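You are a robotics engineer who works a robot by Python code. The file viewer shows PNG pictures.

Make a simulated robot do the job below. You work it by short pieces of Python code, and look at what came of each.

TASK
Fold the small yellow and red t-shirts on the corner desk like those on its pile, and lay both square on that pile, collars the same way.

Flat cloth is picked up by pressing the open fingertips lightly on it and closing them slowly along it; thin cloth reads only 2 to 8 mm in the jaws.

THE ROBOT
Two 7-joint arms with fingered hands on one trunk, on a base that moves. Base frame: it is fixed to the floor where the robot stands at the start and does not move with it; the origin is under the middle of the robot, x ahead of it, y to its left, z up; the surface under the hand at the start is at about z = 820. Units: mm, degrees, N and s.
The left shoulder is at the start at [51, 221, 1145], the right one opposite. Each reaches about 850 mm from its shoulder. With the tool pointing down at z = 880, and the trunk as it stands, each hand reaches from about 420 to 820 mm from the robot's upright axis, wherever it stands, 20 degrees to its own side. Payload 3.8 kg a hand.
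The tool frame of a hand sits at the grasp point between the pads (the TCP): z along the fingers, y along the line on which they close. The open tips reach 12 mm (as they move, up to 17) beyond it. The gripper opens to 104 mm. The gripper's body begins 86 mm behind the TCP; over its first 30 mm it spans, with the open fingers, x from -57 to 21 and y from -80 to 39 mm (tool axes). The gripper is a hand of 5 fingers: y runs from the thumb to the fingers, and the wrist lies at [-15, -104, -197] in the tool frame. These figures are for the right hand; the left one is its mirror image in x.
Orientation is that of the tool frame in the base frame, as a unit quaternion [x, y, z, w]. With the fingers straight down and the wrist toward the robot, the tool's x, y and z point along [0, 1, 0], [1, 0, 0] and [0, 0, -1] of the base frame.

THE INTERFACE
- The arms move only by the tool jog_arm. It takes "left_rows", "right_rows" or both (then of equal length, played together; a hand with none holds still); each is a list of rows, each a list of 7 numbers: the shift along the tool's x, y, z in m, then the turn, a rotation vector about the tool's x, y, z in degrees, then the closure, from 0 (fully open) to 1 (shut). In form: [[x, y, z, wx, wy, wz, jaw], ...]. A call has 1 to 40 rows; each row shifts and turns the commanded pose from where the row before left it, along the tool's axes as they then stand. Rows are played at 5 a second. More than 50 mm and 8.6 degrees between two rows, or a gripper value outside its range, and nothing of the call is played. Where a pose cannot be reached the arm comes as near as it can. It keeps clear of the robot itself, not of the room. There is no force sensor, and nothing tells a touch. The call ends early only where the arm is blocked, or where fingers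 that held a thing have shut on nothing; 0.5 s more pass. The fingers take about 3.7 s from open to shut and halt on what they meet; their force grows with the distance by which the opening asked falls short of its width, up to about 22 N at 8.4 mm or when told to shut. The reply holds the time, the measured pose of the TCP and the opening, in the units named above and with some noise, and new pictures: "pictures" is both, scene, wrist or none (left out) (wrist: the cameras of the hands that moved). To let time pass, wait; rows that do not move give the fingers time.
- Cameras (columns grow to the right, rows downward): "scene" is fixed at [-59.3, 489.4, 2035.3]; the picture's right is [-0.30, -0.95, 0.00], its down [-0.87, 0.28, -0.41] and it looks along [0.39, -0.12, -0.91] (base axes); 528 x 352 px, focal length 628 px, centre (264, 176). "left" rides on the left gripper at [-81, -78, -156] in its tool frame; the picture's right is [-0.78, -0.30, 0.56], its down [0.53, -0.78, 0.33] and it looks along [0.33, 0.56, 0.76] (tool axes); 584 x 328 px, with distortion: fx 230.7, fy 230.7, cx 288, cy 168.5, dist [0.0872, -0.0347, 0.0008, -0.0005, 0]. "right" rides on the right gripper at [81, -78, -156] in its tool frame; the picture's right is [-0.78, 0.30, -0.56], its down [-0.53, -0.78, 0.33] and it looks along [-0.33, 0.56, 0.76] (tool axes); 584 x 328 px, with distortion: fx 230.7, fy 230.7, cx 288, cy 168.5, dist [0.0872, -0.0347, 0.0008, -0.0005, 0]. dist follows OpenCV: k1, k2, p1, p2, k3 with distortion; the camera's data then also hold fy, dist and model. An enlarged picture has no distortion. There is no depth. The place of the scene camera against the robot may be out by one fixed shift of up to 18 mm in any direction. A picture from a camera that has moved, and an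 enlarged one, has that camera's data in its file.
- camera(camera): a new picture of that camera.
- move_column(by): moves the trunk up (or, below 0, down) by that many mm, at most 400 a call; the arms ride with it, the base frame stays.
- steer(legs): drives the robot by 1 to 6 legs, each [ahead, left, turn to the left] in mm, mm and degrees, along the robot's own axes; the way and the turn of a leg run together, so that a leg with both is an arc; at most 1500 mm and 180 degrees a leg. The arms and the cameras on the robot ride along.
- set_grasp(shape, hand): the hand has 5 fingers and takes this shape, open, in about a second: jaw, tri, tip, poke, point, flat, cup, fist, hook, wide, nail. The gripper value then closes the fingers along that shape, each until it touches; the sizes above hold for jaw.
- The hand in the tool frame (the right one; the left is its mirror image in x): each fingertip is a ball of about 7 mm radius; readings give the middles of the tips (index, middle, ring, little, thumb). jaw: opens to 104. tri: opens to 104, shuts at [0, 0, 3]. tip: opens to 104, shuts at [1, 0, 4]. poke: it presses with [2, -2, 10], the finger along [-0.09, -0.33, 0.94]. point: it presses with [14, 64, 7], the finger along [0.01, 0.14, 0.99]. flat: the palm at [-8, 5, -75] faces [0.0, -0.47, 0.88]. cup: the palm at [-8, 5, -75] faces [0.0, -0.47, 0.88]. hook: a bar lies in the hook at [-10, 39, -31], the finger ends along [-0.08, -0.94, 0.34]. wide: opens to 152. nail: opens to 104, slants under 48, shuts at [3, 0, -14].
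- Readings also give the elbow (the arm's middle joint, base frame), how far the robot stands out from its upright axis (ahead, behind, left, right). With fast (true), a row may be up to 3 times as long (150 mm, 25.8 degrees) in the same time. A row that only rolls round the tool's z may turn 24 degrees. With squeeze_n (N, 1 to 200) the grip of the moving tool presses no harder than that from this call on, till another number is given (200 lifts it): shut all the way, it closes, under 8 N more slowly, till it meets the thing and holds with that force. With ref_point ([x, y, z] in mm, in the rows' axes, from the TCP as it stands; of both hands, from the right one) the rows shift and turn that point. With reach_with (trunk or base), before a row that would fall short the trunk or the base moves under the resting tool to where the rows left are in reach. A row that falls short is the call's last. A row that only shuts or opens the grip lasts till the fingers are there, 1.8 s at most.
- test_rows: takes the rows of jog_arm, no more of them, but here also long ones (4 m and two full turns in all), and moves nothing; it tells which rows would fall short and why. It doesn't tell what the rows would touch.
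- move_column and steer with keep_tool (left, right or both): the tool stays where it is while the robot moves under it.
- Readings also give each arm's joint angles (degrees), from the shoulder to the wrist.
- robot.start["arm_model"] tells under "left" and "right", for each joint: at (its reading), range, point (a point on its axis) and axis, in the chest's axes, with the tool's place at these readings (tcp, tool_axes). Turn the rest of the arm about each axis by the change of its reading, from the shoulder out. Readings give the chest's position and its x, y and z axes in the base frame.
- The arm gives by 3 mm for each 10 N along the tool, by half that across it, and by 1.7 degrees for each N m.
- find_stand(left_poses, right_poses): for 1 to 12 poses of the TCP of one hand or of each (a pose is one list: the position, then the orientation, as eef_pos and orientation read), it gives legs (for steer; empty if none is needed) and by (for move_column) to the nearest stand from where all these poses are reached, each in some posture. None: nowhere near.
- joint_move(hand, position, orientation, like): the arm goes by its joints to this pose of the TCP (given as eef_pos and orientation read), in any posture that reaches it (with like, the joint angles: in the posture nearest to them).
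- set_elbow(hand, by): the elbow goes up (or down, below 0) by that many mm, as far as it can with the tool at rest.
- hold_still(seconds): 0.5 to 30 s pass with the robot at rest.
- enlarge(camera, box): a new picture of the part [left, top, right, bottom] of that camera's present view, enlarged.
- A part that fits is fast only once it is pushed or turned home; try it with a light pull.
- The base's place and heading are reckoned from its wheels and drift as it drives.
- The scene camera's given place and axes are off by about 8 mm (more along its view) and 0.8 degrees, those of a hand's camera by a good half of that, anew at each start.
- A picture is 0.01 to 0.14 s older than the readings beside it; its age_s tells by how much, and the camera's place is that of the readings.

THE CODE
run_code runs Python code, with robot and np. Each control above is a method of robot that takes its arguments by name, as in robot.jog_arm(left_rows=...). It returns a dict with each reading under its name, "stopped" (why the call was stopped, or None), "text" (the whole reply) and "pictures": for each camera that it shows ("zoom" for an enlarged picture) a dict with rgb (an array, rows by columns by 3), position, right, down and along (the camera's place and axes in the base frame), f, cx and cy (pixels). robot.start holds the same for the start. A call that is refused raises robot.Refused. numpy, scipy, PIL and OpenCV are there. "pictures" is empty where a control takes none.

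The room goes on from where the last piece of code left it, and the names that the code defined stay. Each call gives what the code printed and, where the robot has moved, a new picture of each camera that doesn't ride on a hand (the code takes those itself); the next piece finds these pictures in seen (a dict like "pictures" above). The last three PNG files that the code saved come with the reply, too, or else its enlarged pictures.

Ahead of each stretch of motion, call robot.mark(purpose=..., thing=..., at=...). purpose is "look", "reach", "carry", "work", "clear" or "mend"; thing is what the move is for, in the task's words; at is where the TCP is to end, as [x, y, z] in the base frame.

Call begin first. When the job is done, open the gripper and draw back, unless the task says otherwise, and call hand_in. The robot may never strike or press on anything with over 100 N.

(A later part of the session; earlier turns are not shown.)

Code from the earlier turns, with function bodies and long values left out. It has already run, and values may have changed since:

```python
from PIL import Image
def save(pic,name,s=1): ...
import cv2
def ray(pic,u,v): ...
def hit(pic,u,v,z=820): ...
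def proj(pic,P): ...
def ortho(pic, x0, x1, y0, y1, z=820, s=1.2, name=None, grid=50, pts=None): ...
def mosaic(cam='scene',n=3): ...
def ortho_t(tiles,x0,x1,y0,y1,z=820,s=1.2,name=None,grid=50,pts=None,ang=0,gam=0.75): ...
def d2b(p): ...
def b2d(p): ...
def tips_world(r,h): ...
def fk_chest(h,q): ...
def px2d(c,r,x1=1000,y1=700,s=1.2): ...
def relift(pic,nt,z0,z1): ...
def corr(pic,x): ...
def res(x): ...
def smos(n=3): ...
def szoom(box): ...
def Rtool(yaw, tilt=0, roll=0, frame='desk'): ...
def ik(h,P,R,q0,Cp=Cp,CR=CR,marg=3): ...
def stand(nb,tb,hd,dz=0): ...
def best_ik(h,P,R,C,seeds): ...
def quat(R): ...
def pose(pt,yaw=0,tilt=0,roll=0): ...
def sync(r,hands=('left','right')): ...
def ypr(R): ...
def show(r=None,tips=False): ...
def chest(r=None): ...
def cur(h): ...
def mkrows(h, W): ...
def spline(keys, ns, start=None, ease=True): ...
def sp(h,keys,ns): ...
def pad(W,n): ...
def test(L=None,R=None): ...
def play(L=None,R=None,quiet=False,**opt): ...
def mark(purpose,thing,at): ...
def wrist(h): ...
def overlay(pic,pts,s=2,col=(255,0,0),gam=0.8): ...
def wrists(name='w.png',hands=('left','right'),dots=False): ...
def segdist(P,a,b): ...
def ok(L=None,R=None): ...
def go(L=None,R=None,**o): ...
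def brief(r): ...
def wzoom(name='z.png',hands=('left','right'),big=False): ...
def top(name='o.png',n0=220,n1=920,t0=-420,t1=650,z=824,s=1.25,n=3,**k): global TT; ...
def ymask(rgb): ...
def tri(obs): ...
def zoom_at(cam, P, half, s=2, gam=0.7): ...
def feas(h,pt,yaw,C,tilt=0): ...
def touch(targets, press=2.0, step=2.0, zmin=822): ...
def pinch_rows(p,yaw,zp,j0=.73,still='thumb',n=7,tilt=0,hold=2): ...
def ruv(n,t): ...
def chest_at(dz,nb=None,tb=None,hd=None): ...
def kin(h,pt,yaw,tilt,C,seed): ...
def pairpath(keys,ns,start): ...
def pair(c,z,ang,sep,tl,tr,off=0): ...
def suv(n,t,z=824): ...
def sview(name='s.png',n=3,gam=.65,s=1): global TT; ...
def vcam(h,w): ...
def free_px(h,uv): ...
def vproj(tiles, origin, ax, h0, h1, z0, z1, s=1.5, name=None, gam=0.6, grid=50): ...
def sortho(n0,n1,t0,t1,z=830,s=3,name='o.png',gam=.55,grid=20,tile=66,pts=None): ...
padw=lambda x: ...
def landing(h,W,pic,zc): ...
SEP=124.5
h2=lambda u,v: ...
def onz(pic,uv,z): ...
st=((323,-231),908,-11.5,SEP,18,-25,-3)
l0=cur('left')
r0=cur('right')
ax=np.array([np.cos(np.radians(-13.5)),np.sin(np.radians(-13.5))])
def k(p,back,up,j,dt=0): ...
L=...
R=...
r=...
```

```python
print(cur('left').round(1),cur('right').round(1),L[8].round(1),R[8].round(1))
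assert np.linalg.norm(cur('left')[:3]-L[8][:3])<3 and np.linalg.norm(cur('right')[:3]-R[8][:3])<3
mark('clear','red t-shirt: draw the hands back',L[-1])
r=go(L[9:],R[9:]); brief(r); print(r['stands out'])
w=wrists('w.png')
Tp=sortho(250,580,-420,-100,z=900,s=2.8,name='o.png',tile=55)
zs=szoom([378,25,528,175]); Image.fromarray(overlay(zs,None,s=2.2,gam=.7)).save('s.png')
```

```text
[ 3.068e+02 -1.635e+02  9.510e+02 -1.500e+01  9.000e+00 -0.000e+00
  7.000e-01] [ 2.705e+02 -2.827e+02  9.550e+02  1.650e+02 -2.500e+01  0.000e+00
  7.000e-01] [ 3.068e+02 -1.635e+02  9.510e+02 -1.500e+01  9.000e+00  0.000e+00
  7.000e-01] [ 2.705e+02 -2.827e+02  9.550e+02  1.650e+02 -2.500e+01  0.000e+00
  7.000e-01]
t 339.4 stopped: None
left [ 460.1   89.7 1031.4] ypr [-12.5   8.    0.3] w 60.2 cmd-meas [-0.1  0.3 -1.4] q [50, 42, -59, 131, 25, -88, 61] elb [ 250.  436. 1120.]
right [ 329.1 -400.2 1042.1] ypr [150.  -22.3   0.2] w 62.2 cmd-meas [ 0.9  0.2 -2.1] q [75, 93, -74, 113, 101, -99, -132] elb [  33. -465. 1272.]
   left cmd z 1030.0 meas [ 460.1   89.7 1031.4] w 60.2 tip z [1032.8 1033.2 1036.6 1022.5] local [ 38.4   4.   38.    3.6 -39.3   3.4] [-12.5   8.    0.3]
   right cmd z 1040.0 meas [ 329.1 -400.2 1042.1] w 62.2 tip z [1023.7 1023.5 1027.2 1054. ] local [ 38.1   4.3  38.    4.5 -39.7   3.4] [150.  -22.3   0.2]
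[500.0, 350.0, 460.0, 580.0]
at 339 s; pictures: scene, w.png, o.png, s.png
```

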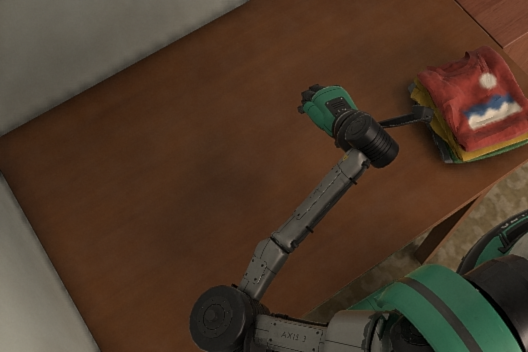

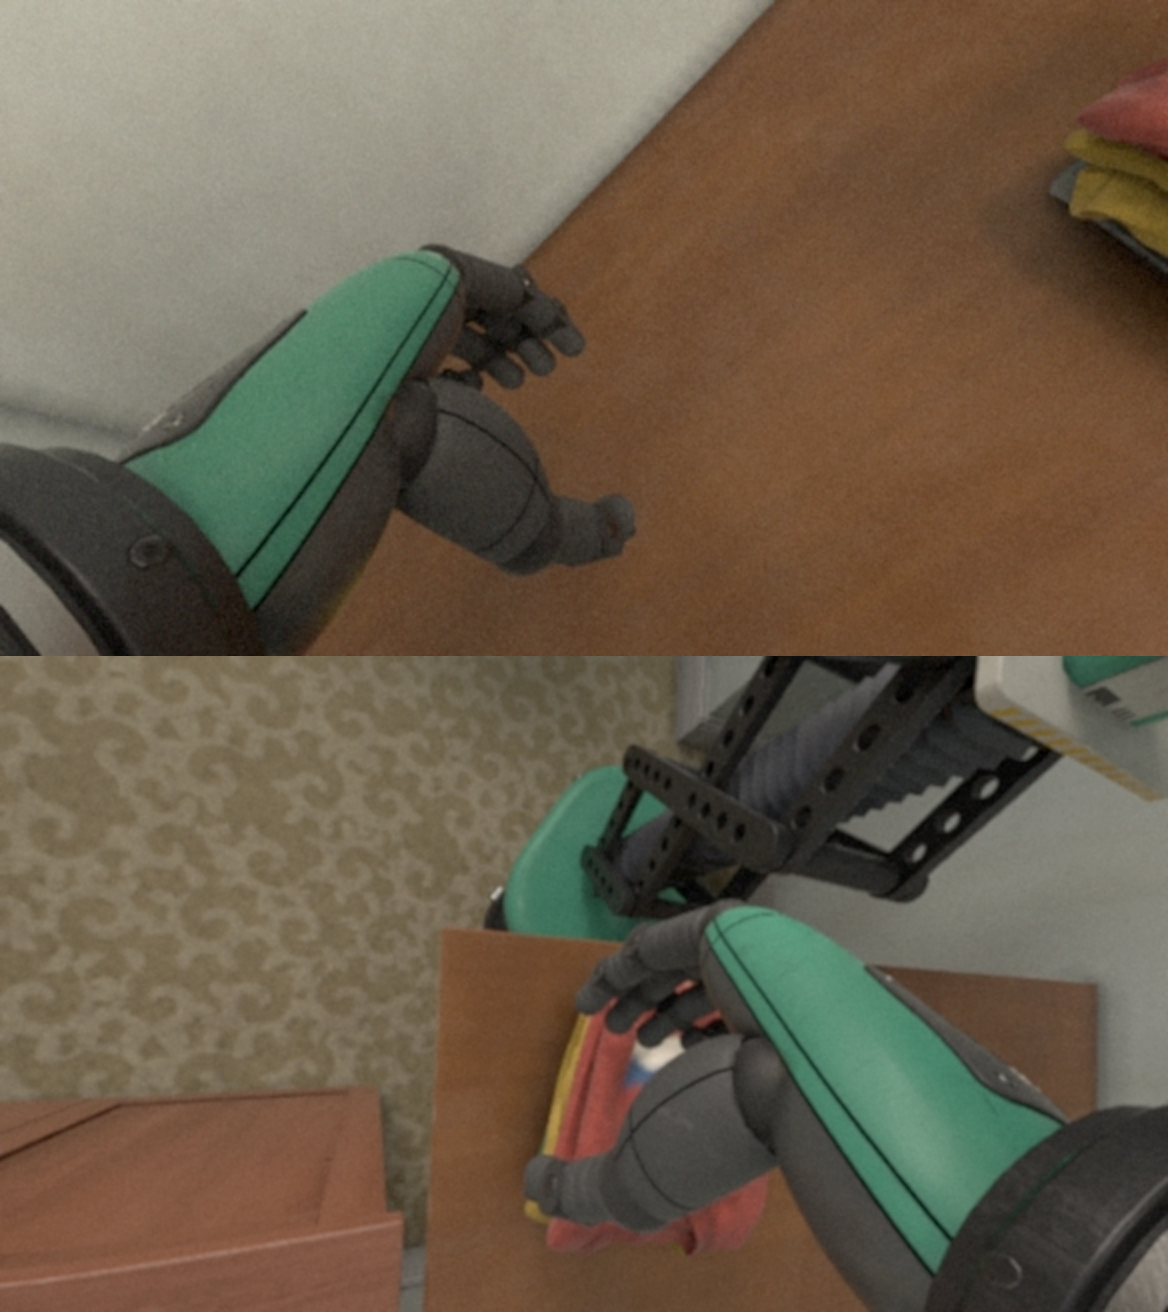

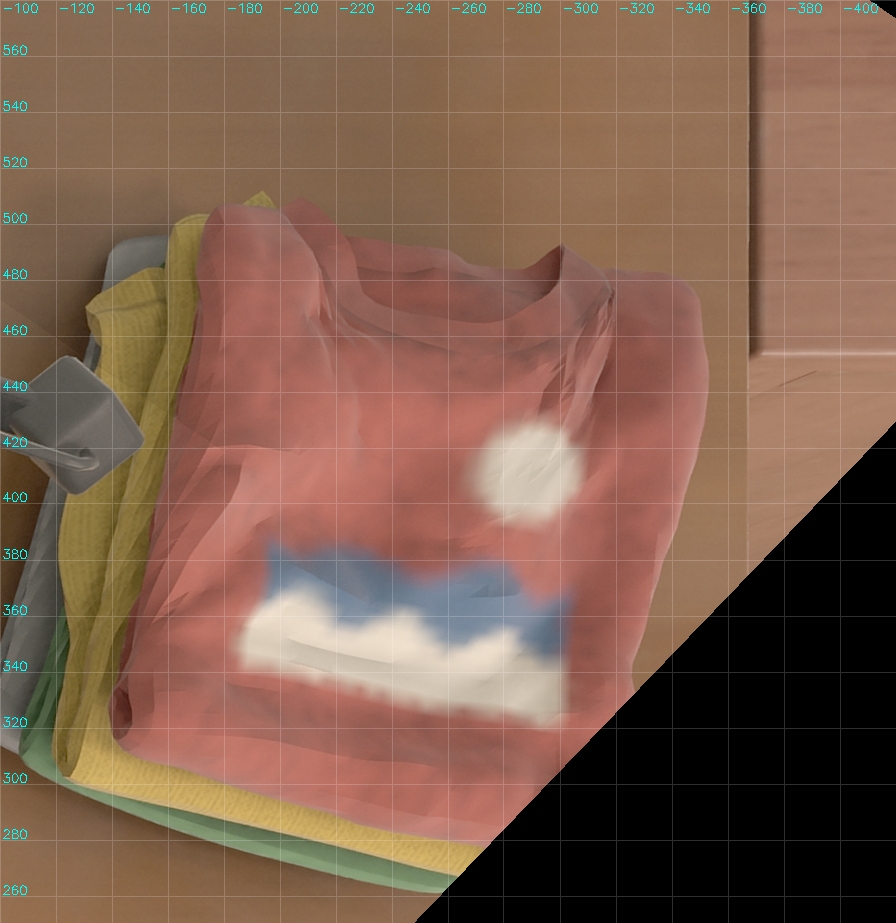

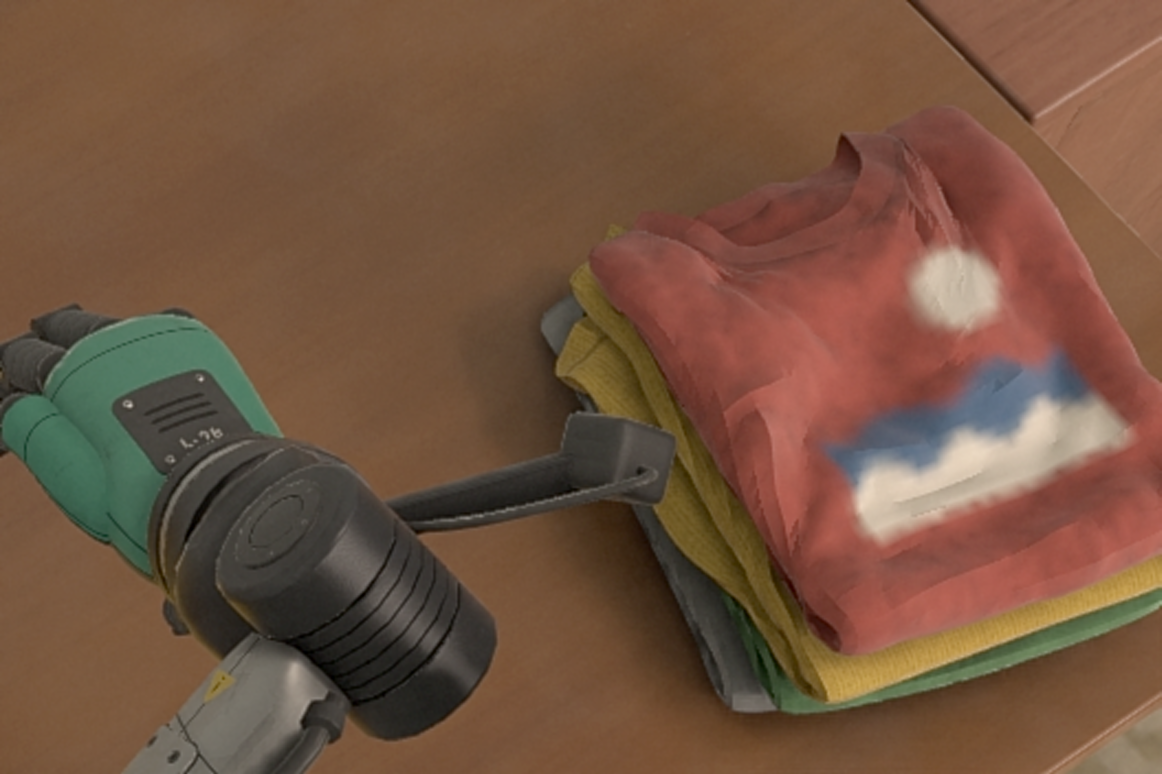

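```python
a=szoom([378,25,528,175])['rgb'].astype(float)
r=robot.hold_still(seconds=3)
b=szoom([378,25,528,175])['rgb'].astype(float)
ga,gb=[cv2.cvtColor(x.astype(np.uint8),cv2.COLOR_RGB2GRAY).astype(np.float32) for x in(a,b)]
H,W=ga.shape; print('shift of the red top, zoom px',cv2.phaseCorrelate(ga[int(.2*H):int(.8*H),int(.55*W):],gb[int(.2*H):int(.8*H),int(.55*W):]))
p=robot.camera(camera='scene')['pictures']['scene']['rgb']; s0=robot.start['pictures']['scene']['rgb']
crop=lambda x:np.array(Image.fromarray(x[30:180,390:528]).resize((690,750),Image.LANCZOS))
im=np.hstack([crop(s0),crop(p)]); Image.fromarray(np.clip(255*(im/255.)**.7,0,255).astype(np.uint8)).save('s.png')
print(r['left_width'],r['right_width'])
```

```text
shift of the red top, zoom px ((-0.009616520762904202, -0.03199294945601139), 1.0105816568121497)
60.2 62.2
at 342 s; pictures: scene, s.png
```

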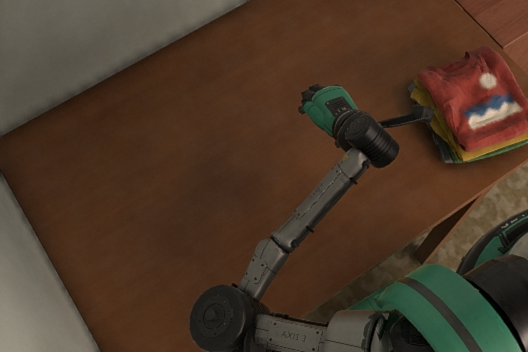

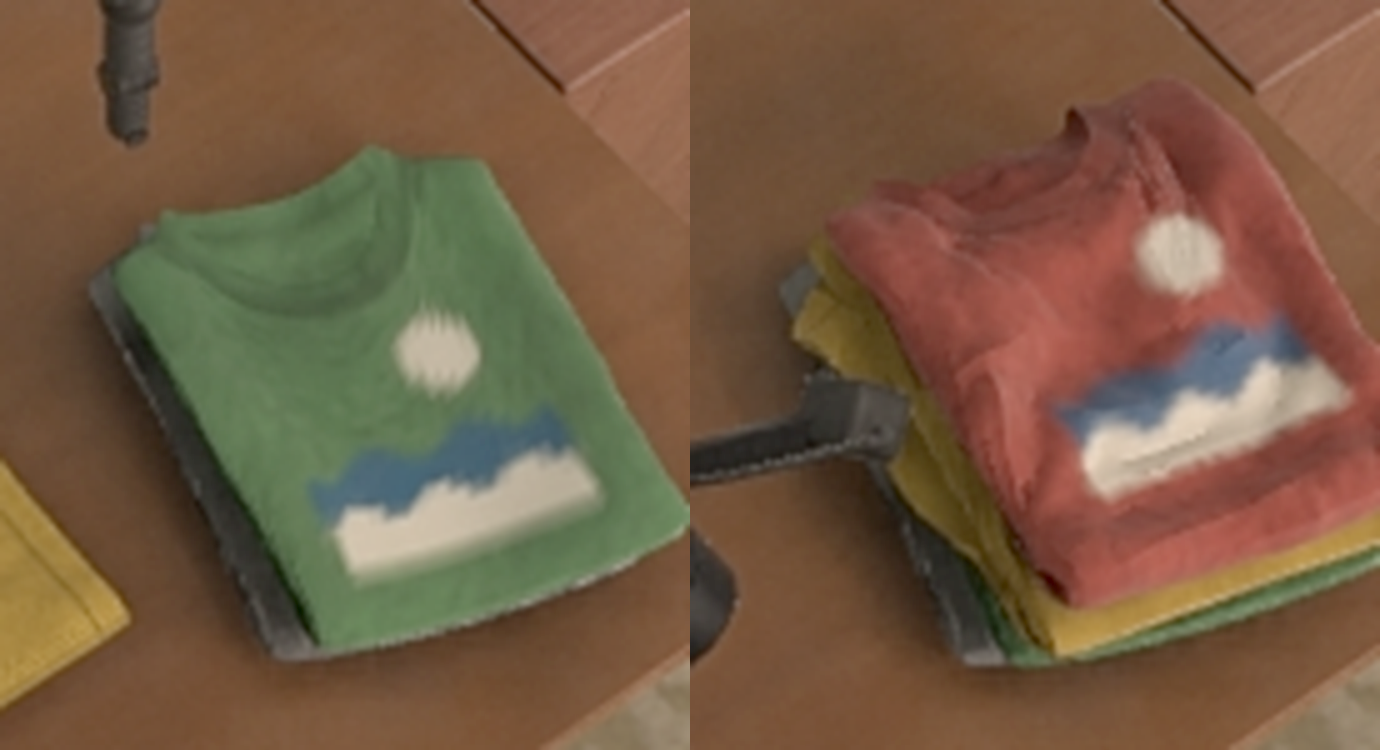

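Request:
hand_in()

```text
Handed in.
```

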